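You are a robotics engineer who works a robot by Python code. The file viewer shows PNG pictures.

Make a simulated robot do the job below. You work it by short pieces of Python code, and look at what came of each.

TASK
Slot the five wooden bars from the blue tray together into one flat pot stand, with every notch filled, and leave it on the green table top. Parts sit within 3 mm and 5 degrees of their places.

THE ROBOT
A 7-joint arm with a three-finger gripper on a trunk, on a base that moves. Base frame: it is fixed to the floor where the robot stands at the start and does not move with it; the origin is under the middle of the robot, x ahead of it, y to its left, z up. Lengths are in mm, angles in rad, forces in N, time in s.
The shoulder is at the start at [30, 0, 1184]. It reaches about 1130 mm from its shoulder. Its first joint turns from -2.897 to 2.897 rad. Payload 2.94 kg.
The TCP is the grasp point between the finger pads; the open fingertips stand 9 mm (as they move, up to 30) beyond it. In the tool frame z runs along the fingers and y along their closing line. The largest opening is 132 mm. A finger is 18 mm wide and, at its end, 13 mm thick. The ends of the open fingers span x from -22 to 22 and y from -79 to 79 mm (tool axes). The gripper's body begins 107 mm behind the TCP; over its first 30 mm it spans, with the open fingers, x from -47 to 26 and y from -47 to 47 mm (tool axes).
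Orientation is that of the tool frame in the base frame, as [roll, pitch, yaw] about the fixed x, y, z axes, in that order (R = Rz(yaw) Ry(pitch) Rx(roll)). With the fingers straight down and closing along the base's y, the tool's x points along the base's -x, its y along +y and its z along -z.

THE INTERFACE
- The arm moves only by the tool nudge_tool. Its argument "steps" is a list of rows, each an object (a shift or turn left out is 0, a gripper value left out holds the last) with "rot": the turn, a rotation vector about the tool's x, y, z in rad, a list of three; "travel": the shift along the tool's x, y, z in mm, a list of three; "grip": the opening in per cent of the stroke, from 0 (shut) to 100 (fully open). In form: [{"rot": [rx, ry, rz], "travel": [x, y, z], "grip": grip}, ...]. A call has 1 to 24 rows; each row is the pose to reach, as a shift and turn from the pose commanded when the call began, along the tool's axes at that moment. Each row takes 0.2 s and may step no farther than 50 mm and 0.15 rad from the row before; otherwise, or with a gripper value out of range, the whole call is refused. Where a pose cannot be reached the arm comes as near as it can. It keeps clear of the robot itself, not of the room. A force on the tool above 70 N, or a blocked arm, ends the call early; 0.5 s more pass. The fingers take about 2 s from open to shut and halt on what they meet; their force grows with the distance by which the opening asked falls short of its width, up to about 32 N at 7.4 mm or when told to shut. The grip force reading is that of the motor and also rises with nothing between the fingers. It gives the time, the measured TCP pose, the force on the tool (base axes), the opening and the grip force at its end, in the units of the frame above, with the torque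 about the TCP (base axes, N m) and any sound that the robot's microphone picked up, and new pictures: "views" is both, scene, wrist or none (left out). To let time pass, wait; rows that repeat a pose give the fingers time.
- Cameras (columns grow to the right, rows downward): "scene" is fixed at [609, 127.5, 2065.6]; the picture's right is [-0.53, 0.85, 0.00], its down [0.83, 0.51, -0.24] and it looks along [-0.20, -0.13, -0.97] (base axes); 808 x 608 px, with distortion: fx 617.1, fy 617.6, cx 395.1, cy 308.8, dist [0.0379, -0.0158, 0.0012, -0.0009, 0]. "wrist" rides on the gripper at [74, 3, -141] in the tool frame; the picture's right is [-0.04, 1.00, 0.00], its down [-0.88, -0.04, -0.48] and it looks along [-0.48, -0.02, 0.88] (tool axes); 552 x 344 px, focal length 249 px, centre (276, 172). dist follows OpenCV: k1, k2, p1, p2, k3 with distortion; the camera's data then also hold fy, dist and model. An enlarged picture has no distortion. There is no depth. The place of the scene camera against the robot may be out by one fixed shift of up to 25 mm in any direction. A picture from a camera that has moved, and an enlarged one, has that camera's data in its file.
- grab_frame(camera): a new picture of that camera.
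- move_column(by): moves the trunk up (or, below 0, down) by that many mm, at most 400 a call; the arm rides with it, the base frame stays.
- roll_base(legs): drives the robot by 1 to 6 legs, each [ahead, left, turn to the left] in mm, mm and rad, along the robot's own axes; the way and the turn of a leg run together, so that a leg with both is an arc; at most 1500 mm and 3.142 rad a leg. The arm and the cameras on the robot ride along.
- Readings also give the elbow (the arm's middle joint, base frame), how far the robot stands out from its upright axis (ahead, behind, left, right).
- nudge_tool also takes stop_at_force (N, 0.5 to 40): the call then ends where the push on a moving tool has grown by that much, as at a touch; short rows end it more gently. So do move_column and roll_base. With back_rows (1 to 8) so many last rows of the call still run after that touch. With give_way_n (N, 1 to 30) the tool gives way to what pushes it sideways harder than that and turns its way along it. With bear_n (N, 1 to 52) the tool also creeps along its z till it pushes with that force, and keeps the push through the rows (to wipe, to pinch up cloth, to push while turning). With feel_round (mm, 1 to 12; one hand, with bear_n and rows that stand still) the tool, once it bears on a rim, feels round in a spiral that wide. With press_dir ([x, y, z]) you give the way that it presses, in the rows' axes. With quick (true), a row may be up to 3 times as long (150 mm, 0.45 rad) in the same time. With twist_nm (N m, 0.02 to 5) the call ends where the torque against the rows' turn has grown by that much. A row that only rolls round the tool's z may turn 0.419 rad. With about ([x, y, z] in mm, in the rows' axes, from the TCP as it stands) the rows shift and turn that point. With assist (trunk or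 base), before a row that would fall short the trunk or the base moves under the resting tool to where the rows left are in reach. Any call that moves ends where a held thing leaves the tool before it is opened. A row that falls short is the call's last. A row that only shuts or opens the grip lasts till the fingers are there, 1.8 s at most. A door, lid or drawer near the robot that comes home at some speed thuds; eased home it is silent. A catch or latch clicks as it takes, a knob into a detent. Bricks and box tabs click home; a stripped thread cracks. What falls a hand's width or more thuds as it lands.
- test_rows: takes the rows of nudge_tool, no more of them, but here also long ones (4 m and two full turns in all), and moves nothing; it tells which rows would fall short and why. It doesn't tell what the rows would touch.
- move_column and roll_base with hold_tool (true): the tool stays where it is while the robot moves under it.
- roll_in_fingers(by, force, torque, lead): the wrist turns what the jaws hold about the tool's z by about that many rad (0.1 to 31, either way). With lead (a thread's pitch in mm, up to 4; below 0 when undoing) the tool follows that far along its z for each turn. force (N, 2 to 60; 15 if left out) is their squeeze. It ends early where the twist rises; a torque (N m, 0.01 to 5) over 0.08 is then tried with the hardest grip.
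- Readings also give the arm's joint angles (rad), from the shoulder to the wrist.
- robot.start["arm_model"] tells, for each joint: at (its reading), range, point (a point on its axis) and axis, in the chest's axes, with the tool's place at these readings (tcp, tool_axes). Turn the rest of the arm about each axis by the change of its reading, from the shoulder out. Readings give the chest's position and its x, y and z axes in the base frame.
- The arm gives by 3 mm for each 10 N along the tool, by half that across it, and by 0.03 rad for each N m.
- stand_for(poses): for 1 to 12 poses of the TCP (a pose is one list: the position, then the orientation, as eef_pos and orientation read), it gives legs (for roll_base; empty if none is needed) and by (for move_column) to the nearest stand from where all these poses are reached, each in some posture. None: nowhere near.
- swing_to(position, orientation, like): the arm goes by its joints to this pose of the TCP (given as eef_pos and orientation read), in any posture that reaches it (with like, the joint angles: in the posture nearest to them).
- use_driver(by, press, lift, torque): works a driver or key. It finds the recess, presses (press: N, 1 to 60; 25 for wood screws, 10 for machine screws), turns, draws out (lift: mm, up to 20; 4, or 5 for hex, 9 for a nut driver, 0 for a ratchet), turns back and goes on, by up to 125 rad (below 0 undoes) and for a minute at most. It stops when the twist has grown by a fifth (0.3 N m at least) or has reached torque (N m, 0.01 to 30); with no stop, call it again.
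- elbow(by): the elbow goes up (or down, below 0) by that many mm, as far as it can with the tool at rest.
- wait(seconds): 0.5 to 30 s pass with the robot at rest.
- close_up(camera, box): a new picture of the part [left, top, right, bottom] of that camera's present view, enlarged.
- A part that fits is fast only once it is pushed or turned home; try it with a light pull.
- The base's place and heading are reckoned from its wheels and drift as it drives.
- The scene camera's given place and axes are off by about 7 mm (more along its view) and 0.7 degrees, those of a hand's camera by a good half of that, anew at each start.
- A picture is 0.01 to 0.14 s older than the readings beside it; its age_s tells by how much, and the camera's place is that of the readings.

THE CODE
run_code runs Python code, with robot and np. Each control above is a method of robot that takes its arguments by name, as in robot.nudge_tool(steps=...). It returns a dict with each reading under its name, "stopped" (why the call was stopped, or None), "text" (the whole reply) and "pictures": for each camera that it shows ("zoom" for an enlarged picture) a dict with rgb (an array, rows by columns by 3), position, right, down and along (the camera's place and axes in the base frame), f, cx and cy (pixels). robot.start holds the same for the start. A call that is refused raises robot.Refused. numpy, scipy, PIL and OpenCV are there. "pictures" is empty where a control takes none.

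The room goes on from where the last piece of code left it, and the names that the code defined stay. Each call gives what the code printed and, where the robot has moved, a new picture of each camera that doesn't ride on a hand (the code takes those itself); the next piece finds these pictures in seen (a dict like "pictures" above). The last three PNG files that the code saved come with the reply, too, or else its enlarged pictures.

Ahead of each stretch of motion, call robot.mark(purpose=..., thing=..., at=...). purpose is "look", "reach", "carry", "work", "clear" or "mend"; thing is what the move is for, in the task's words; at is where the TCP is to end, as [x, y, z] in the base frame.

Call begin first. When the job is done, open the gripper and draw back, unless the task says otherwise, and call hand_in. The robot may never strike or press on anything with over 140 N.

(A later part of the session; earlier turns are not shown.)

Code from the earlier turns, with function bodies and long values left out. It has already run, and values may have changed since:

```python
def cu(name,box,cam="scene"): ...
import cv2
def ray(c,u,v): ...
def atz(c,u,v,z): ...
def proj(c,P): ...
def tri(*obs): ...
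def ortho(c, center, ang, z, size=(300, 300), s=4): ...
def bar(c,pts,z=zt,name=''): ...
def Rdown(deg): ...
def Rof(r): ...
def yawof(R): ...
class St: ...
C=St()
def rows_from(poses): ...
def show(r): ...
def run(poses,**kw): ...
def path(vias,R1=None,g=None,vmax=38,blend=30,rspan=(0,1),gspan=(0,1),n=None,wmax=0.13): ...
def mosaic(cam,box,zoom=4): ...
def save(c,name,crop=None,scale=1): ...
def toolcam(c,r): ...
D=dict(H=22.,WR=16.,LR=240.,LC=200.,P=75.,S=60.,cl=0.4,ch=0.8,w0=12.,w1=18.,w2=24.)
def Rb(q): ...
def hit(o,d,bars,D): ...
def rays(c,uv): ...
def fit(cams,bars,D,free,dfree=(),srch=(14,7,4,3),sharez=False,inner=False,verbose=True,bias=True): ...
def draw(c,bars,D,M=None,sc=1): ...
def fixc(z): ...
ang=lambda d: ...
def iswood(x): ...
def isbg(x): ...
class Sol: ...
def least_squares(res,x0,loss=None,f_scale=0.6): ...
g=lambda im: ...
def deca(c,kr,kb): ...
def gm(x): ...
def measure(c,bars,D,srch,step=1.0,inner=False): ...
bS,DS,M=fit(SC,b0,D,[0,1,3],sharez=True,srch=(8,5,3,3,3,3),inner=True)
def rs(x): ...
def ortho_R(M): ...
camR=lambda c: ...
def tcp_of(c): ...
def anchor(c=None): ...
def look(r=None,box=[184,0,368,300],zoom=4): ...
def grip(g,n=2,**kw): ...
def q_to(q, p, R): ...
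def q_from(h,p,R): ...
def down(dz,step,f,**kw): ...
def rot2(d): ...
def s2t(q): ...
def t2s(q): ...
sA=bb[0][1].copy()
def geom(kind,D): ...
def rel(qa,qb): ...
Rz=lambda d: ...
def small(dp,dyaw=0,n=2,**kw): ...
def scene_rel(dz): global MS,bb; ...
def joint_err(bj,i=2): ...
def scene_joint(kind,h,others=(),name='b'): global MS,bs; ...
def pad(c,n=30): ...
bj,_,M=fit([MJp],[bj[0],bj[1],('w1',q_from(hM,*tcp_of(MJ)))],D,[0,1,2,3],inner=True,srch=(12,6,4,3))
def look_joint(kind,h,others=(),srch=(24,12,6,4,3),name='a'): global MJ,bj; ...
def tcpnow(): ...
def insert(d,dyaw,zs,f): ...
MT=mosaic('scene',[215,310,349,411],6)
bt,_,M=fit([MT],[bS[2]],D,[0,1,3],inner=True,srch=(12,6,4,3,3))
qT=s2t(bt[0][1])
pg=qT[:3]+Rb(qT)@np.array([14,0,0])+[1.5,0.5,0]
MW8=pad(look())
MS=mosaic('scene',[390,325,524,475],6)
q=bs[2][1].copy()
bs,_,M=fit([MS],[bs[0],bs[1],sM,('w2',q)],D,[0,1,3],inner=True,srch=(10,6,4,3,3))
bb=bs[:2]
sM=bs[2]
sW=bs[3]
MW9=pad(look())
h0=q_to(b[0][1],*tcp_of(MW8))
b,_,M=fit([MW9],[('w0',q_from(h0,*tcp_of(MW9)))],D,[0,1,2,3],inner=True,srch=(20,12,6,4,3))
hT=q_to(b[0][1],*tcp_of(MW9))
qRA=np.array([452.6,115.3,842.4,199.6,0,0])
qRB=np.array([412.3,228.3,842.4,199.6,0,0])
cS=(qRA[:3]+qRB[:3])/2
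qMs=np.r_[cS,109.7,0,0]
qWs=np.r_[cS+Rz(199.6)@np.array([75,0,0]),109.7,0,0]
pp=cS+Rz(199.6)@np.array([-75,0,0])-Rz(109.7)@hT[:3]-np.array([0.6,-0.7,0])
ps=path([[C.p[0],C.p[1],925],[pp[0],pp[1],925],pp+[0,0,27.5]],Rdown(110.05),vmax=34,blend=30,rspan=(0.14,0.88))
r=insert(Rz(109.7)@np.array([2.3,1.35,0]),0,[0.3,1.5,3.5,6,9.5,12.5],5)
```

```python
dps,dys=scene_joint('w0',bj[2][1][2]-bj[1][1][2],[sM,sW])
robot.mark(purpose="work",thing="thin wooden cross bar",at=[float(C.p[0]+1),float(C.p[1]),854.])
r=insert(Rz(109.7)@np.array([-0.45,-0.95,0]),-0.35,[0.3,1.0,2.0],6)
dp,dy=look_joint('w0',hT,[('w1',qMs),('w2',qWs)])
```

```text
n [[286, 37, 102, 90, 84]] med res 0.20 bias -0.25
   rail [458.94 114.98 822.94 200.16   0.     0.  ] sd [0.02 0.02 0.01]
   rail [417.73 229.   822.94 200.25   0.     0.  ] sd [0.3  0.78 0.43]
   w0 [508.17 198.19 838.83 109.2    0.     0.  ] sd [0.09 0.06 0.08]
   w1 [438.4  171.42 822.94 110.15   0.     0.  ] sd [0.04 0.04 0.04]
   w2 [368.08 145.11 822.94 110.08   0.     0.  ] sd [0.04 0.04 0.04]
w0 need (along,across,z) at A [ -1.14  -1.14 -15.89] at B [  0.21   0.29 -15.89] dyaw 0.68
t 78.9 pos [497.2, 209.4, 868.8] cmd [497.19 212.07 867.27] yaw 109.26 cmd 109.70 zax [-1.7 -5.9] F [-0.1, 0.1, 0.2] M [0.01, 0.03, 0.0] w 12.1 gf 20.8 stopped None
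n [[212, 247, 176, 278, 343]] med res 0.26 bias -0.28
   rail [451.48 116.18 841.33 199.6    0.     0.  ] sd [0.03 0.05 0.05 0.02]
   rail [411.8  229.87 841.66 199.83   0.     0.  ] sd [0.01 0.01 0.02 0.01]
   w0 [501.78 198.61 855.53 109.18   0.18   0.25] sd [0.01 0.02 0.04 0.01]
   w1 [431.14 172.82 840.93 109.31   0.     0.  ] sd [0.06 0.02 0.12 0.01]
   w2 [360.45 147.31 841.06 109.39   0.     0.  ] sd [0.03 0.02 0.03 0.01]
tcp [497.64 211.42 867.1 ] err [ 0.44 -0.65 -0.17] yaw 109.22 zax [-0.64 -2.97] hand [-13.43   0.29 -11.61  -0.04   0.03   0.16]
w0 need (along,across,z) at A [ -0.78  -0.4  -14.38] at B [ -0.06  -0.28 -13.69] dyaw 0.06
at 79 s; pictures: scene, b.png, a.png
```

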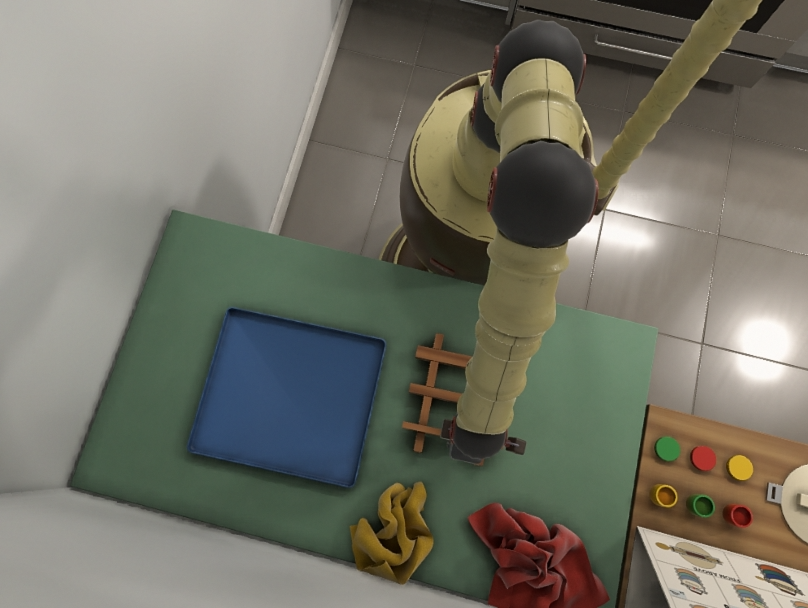

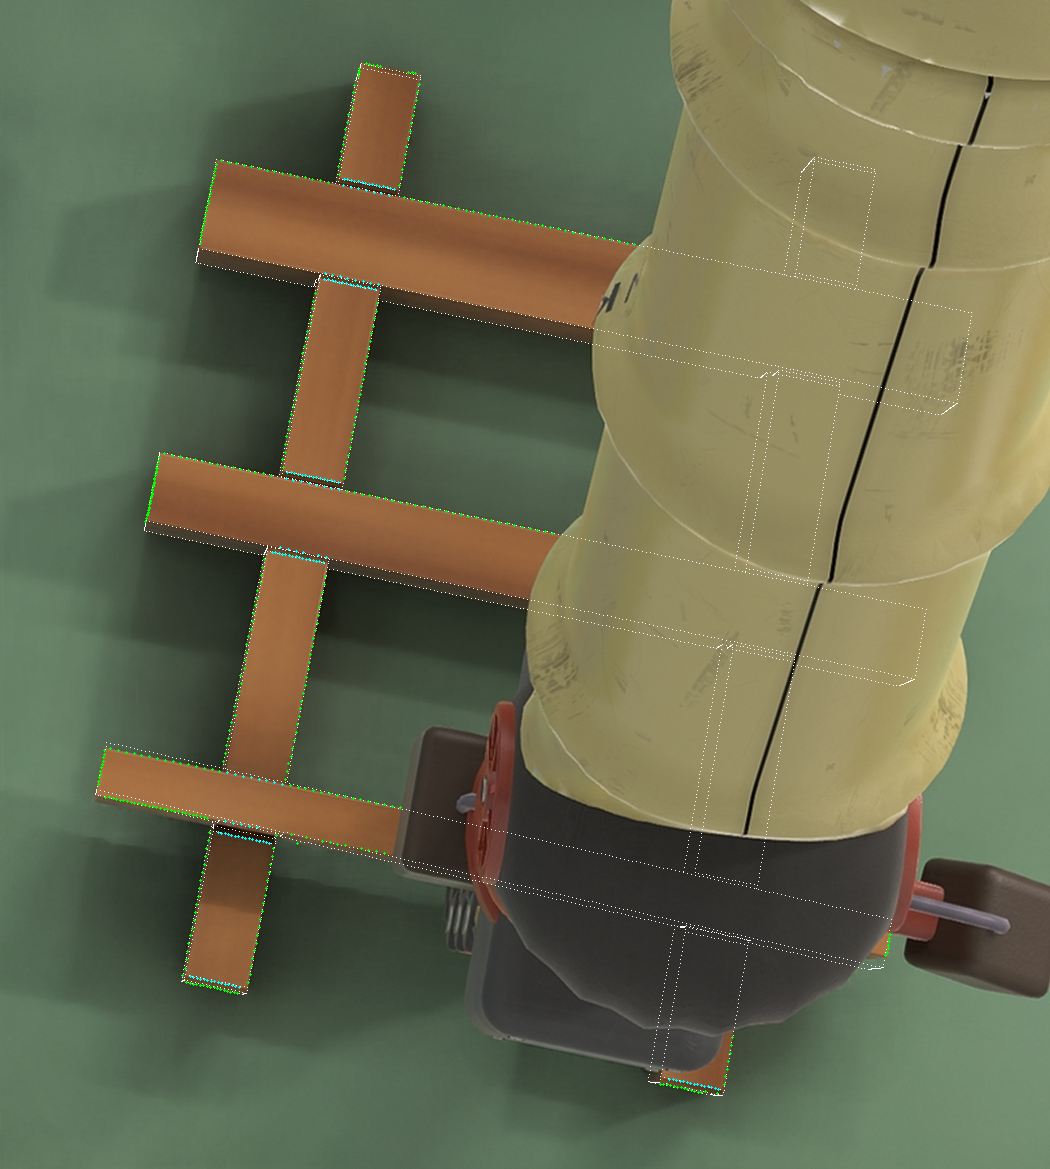

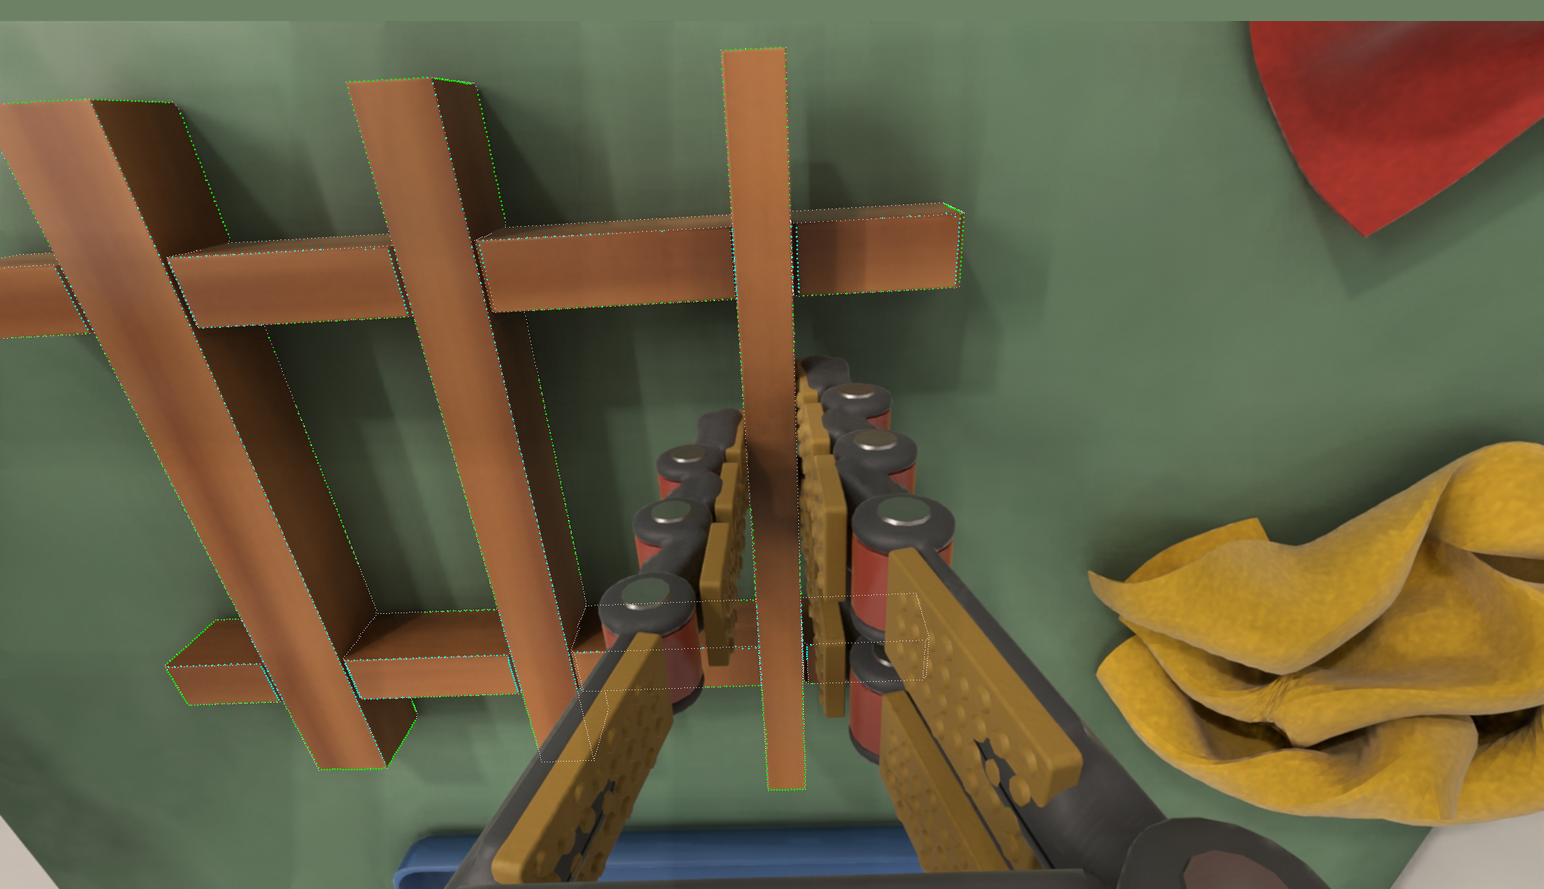

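```python
r=insert(Rz(109.7)@np.array([-0.1,-0.2,0]),0,[1,2.1,3.2,4.4,6,8,10,12,13.5,14.7,15.8,16.8,17.8,18.8],10)
dp,dy=look_joint('w0',hT,[('w1',qMs),('w2',qWs)])
save(MJ,'a',scale=0.7)
```

```text
clock: 82.3
eef_pos: [498.5, 210.1, 853.8]
orientation: [-3.138, 0.003, 1.907]
ft_force: [0.0, -0.7, -0.1]
moment: [0.03, 0.04, 0.01]
width: 12.1
gripper_force: 20.9
joint angles: [-0.421, 0.335, 0.686, 1.653, -0.003, 0.464, 1.658]
elbow: [288.6, 115.6, 1476.0]
joints allow a turn about the tool's z of: [1.222, -4.538]
trunk travel left (down, up): [-248.0, 292.0]
robot x, y, heading: [-0.5, 1.5, -0.001]
stands out: [563.0, 270.0, 305.0, 270.0]
chest position: [5.8, 2.4, 1182.8]
chest axes: [[1.0, -0.0001, -0.0044], [0.0001, 1.0, -0.0026], [0.0044, 0.0026, 1.0]]
stopped in row 14: the force on the tool changed by as much as was asked; the commanded pose now lies on the row's line, as far along as the tool got
t 82.3 pos [498.5, 210.1, 853.8] cmd [498.5 210.1 853.8] yaw 109.26 cmd 109.70 zax [-2.4 -4. ] F [0.0, -0.7, -0.1] M [0.03, 0.04, 0.01] w 12.1 gf 20.9 stopped stopped in row 14: the force on the tool changed by as much as was asked; the commanded pose now lies on the row's line, as far along as the tool got
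n [[238, 188, 160, 281, 306]] med res 0.22 bias 0.12
   rail [451.39 114.71 841.74 199.78   0.     0.  ] sd [0.02 0.04 0.03 0.01]
   rail [413.34 229.44 841.7  199.63   0.     0.  ] sd [0.01 0.01 0.03 0.01]
   w0 [503.12 198.37 842.77 109.21   0.12   0.26] sd [0.01 0.02 0.04 0.01]
   w1 [431.75 172.54 841.81 109.3    0.     0.  ] sd [0.05 0.02 0.1  0.01]
   w2 [361.27 147.05 842.6  109.39   0.     0.  ] sd [0.03 0.02 0.03 0.01]
tcp [498.84 211.17 854.72] err [ 1.43 -0.87  0.5 ] yaw 109.27 zax [-1.04 -2.03] hand [-13.48   0.16 -11.98  -0.06   0.03   0.16]
w0 need (along,across,z) at A [-1.23  1.38 -1.15] at B [-0.56 -0.44 -0.95] dyaw -0.87
at 82 s; pictures: scene, a.png
```

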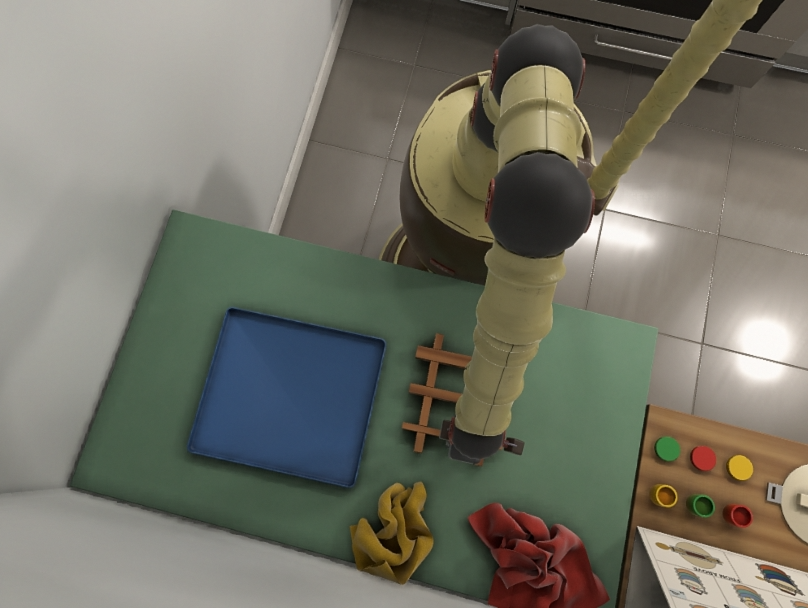

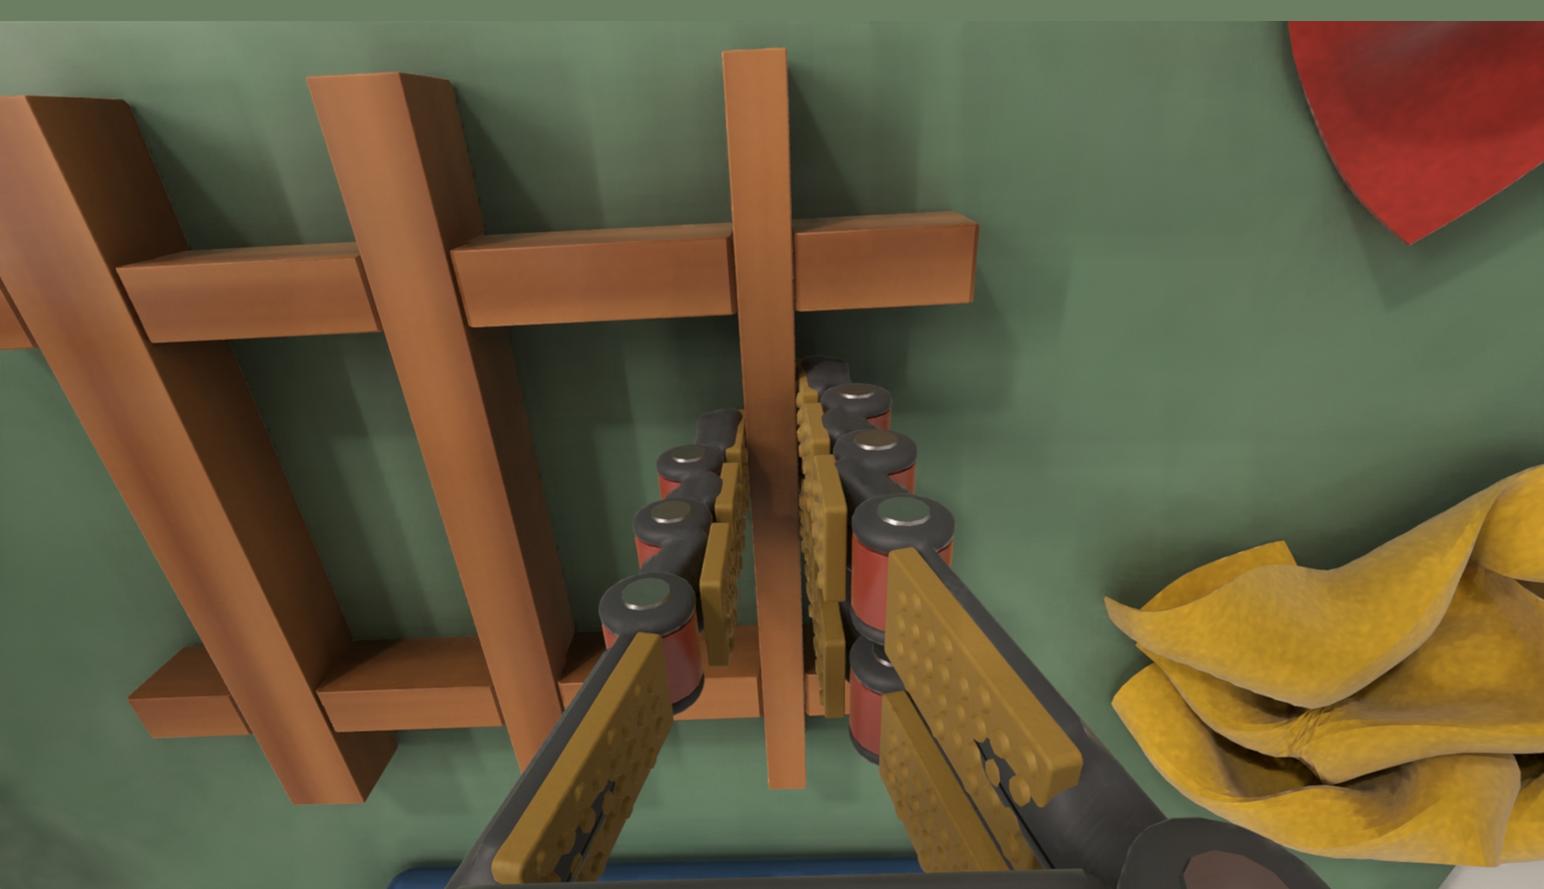

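```python
qT2=bj[2][1].copy()
cT=qT2[:3]
init=[('rail',np.r_[cT+Rz(199.7)@[75,0,0]+Rz(109.25)@[s,0,0],199.7,0,0]) for s in(-60,60)]+[('w0',qT2)]+[(k,np.r_[cT+Rz(199.7)@[x,0,0],109.3,0,0]) for k,x in(('w1',75),('w2',150))]
bj,_,M=fit([MJ],init,D,[0,1,2,3,4],inner=True,srch=(12,8,6,4,4,3,3))
for i in(2,3,4): joint_err(bj,i)
a=cv2.resize(MJ['rgb'][270:500,950:1250],None,fx=2.5,fy=2.5,interpolation=cv2.INTER_CUBIC);b_=cv2.resize(MJ['rgb'][860:1090,950:1250],None,fx=2.5,fy=2.5,interpolation=cv2.INTER_CUBIC)
save(np.hstack([a,b_]),'a')
```

```text
n [[238, 236, 159, 271, 301]] med res 0.20 bias 0.00
   rail [451.46 114.44 841.48 199.64  -0.18   0.  ] sd [0.02 0.07 0.06 0.03 0.03]
   rail [412.83 229.57 843.28 199.65  -0.03   0.  ] sd [0.01 0.01 0.02 0.01 0.02]
   w0 [503.19 198.25 843.63 109.19  -0.43   0.26] sd [0.02 0.03 0.17 0.01 0.11]
   w1 [431.9  172.64 842.16 109.46   0.31   0.  ] sd [0.06 0.03 0.12 0.04 0.08]
   w2 [361.05 147.03 842.38 109.59   0.22   0.  ] sd [0.06 0.02 0.07 0.04 0.04]
w0 need (along,across,z) at A [-1.56  1.41 -1.93] at B [-0.11  0.05 -0.84] dyaw -0.65
w1 need (along,across,z) at A [-1.39  0.95 -1.01] at B [ 0.03 -0.99  1.45] dyaw -0.92
w2 need (along,across,z) at A [-1.08  0.75 -0.9 ] at B [ 0.31 -1.46  1.18] dyaw -1.05
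at 82 s; pictures: a.png
```

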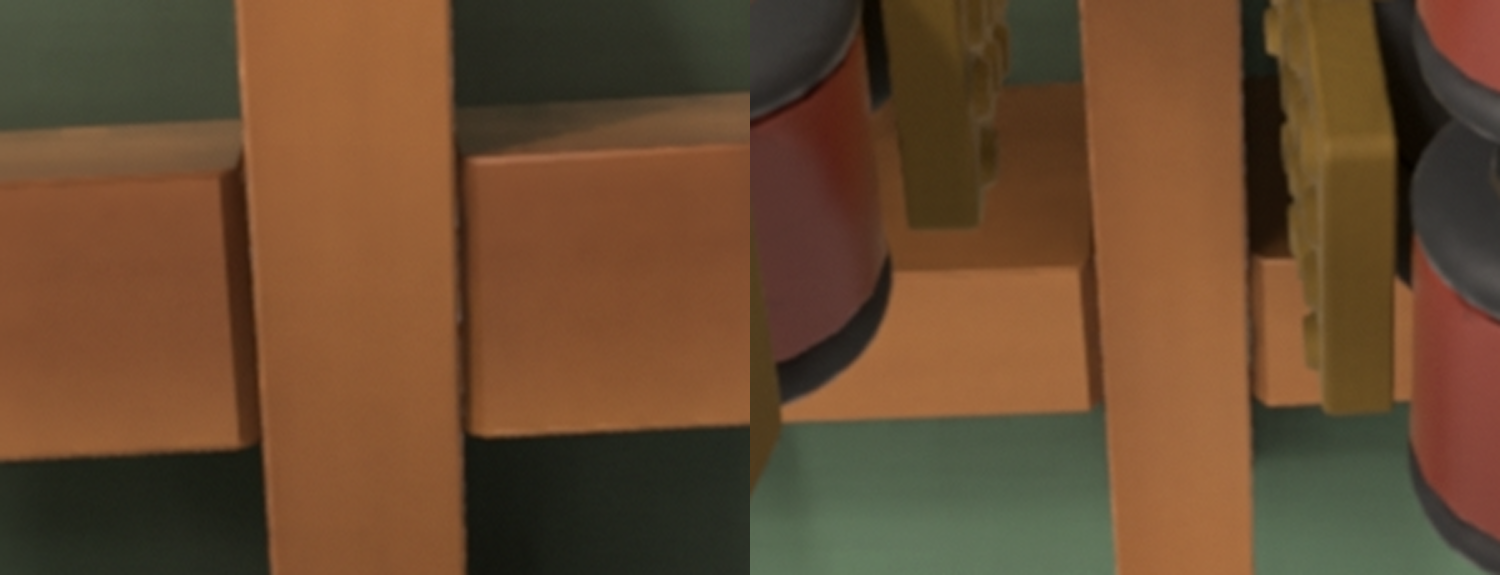

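```python
pe=[445.,315.,975.]
robot.mark(purpose="clear",thing="pot stand",at=pe)
r=grip(22,1)
ps=path([[C.p[0],C.p[1],935],pe],None,g=100,gspan=(0.45,1),vmax=24,blend=30)
r=run(ps)
MS=mosaic('scene',[390,325,524,475],6)
q=sM[1].copy();q[:3]+=Rz(200.2)@np.array([-75,0,0])
bs,_,M=fit([MS],[bb[0],bb[1],('w0',q),sM,sW],D,[0,1,3],inner=True,srch=(10,6,4,3,3))
for i in(2,3,4): joint_err(bs,i)
save(MS,'a')
MF=mosaic('wrist',[110,120,420,310],5)
save(MF,'b')
```

```text
t 83.4 pos [497.5, 210.5, 853.5] cmd [497.41 212.04 854.22] yaw 109.26 cmd 109.70 zax [-3.6 -6.6] F [-0.1, 0.5, -0.8] M [0.04, 0.02, 0.0] w 29.6 gf 0.0 stopped None
t 86.3 pos [445.0, 313.9, 974.8] cmd [445. 315. 975.] yaw 109.15 cmd 109.70 zax [ 1.9 -3.6] F [0.0, 0.9, 0.7] M [-0.01, 0.03, 0.0] w 132.0 gf 0.0 stopped None
n [[282, 206, 242, 167, 159]] med res 0.30 bias -0.28
   rail [459.5  115.37 822.94 200.23   0.     0.  ] sd [0.02 0.02 0.01]
   rail [418.59 228.47 822.94 200.2    0.     0.  ] sd [0.02 0.02 0.01]
   w0 [508.7  197.4  822.94 109.48   0.     0.  ] sd [0.03 0.05 0.02]
   w1 [438.93 171.64 822.94 109.96   0.     0.  ] sd [0.02 0.03 0.02]
   w2 [368.46 145.47 822.94 109.97   0.     0.  ] sd [0.02 0.03 0.02]
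w0 need (along,across,z) at A [ 0.04 -1.25  0.  ] at B [ 0.28 -0.4   0.  ] dyaw 0.41
w1 need (along,across,z) at A [ 0.08 -0.12  0.  ] at B [ 0.35 -0.28  0.  ] dyaw -0.08
w2 need (along,across,z) at A [ 0.28 -0.28  0.  ] at B [ 0.58 -0.46  0.  ] dyaw -0.09
at 86 s; pictures: scene, a.png, b.png
```

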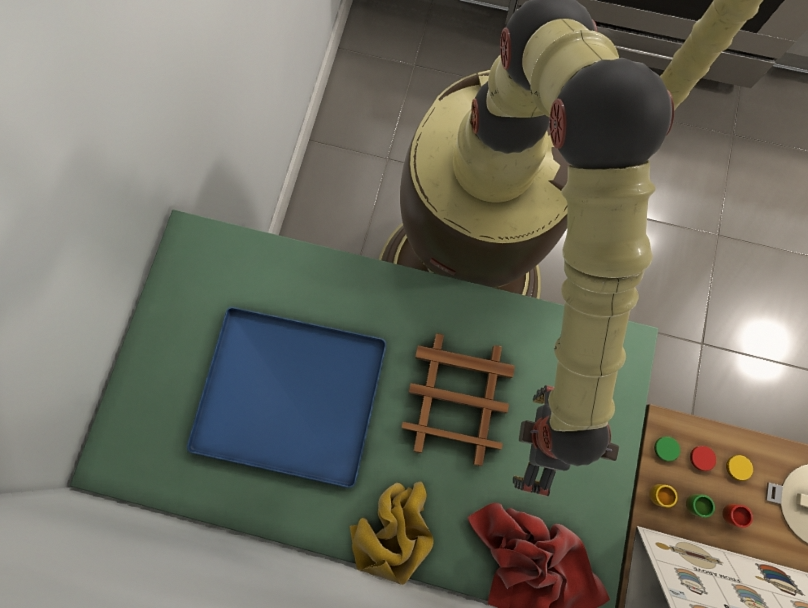

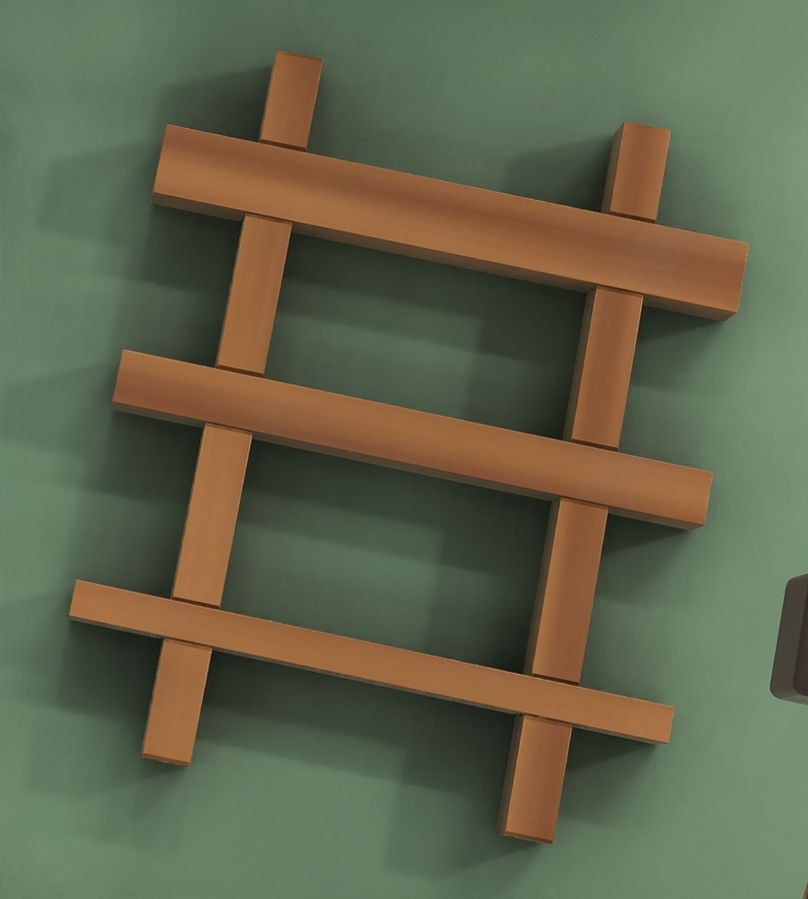

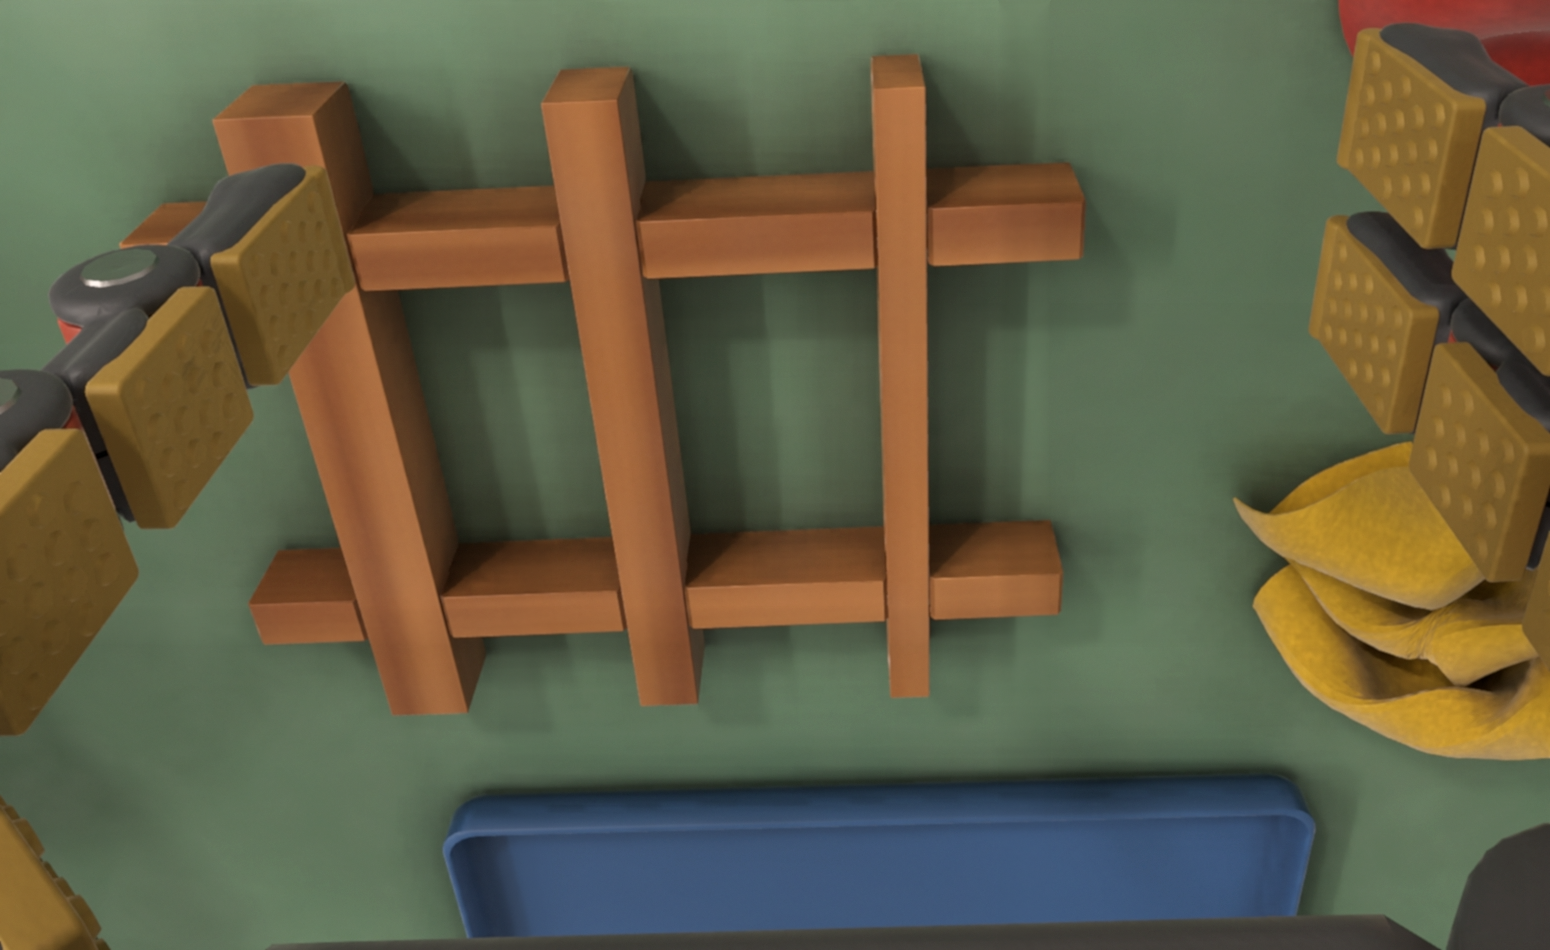

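```python
q=bs[2][1].copy();q[:3]+=Rz(200.2)@np.array([-0.7,0,0]);q[3]=109.95
bs,_,M=fit([MS],[bs[0],bs[1],('w0',q),bs[3],bs[4]],D,[0,1,3],inner=True,srch=(5,4,3,3))
for i in(2,3,4): joint_err(bs,i)
qa=np.array([452.1,115.5,842.4,199.65,0,0])
init=[]
for k,q in bs:
    rl=rel(bs[0][1],q);init.append((k,np.r_[qa[:3]+Rb(qa)@rl[:3],qa[3]+rl[3],0,0]))
bf,_,M=fit([MF],init,D,[0,1,3],sharez=True,inner=True,srch=(14,8,6,4,3,3,3))
# express the scene camera in this frame via the two rails, then fit heights in stereo
da=np.mean([bf[i][1][3]-bs[i][1][3] for i in(0,1)]);c0=(bs[0][1][:3]+bs[1][1][:3])/2;c1=(bf[0][1][:3]+bf[1][1][:3])/2
MS_={**MS,'position':c1+Rz(da)@(MS['position']-c0),**{k:Rz(da)@MS[k] for k in('right','down','along')}}
bf2,_,M=fit([MF,MS_],bf,D,[0,1,2,3,4],inner=True,srch=(6,4,4,3,3))
for i in(2,3,4): joint_err(bf2,i)
save(draw(MF,bf2,D,M[0]),'a',(150,20,1150,760),1.3)
```

```text
n [[287, 209, 241, 167, 159]] med res 0.29 bias -0.27
   rail [459.49 115.36 822.94 200.22   0.     0.  ] sd [0.02 0.02 0.01]
   rail [418.57 228.46 822.94 200.2    0.     0.  ] sd [0.02 0.02 0.01]
   w0 [508.7  197.4  822.94 109.48   0.     0.  ] sd [0.03 0.05 0.02]
   w1 [438.93 171.65 822.94 109.96   0.     0.  ] sd [0.02 0.03 0.02]
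   w2 [368.47 145.47 822.94 109.97   0.     0.  ] sd [0.02 0.03 0.02]
w0 need (along,across,z) at A [ 0.04 -1.25  0.  ] at B [ 0.28 -0.38  0.  ] dyaw 0.41
w1 need (along,across,z) at A [ 0.07 -0.11  0.  ] at B [ 0.35 -0.26  0.  ] dyaw -0.07
w2 need (along,across,z) at A [ 0.28 -0.27  0.  ] at B [ 0.58 -0.44  0.  ] dyaw -0.08
n [[362, 327, 264, 208, 324]] med res 0.24 bias -0.15
   rail [452.02 115.09 840.97 199.7    0.     0.  ] sd [0.02 0.04 0.01]
   rail [412.45 228.42 840.97 199.67   0.     0.  ] sd [0.02 0.02 0.01]
   w0 [502.62 196.72 840.97 109.22   0.     0.  ] sd [0.02 0.03 0.01]
   w1 [432.02 171.89 840.97 109.27   0.     0.  ] sd [0.01 0.03 0.01]
   w2 [361.45 146.45 840.97 109.3    0.     0.  ] sd [0.01 0.03 0.01]
n [[362, 325, 267, 207, 324], [299, 206, 242, 169, 182]] med res 0.28 bias -0.14
   rail [452.08 114.98 840.85 199.68  -0.02   0.  ] sd [0.01 0.02 0.02 0.01 0.02]
   rail [412.42 228.47 841.08 199.68   0.01   0.  ] sd [0.01 0.01 0.03 0.01 0.03]
   w0 [502.58 196.8  841.19 109.25  -0.05   0.  ] sd [0.01 0.03 0.07 0.01 0.03]
   w1 [432.02 171.59 840.45 109.35   0.16   0.  ] sd [0.01 0.03 0.06 0.01 0.03]
   w2 [361.29 146.02 840.33 109.43   0.26   0.  ] sd [0.01 0.02 0.04 0.01 0.02]
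w0 need (along,across,z) at A [-0.03 -0.34 -0.32] at B [ 0.18 -0.32 -0.16] dyaw 0.01
w1 need (along,across,z) at A [-0.06 -0.18  0.23] at B [ 0.17 -0.36  0.79] dyaw -0.09
w2 need (along,across,z) at A [ 0.19 -0.3   0.28] at B [ 0.42 -0.65  1.01] dyaw -0.16
at 86 s; pictures: a.png
```

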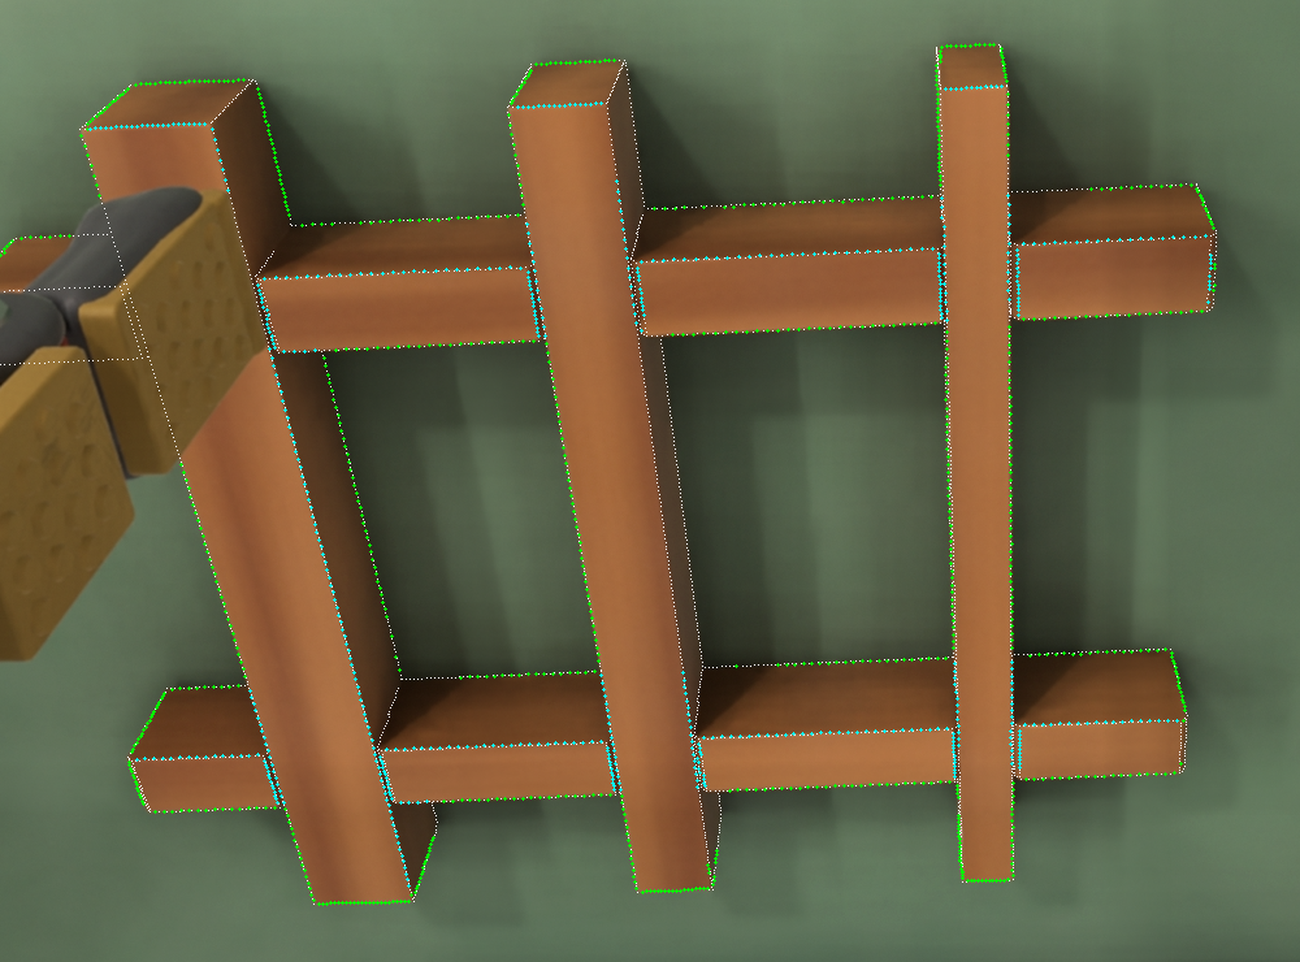

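Request:
hand_in()

```text
Handed in.
```

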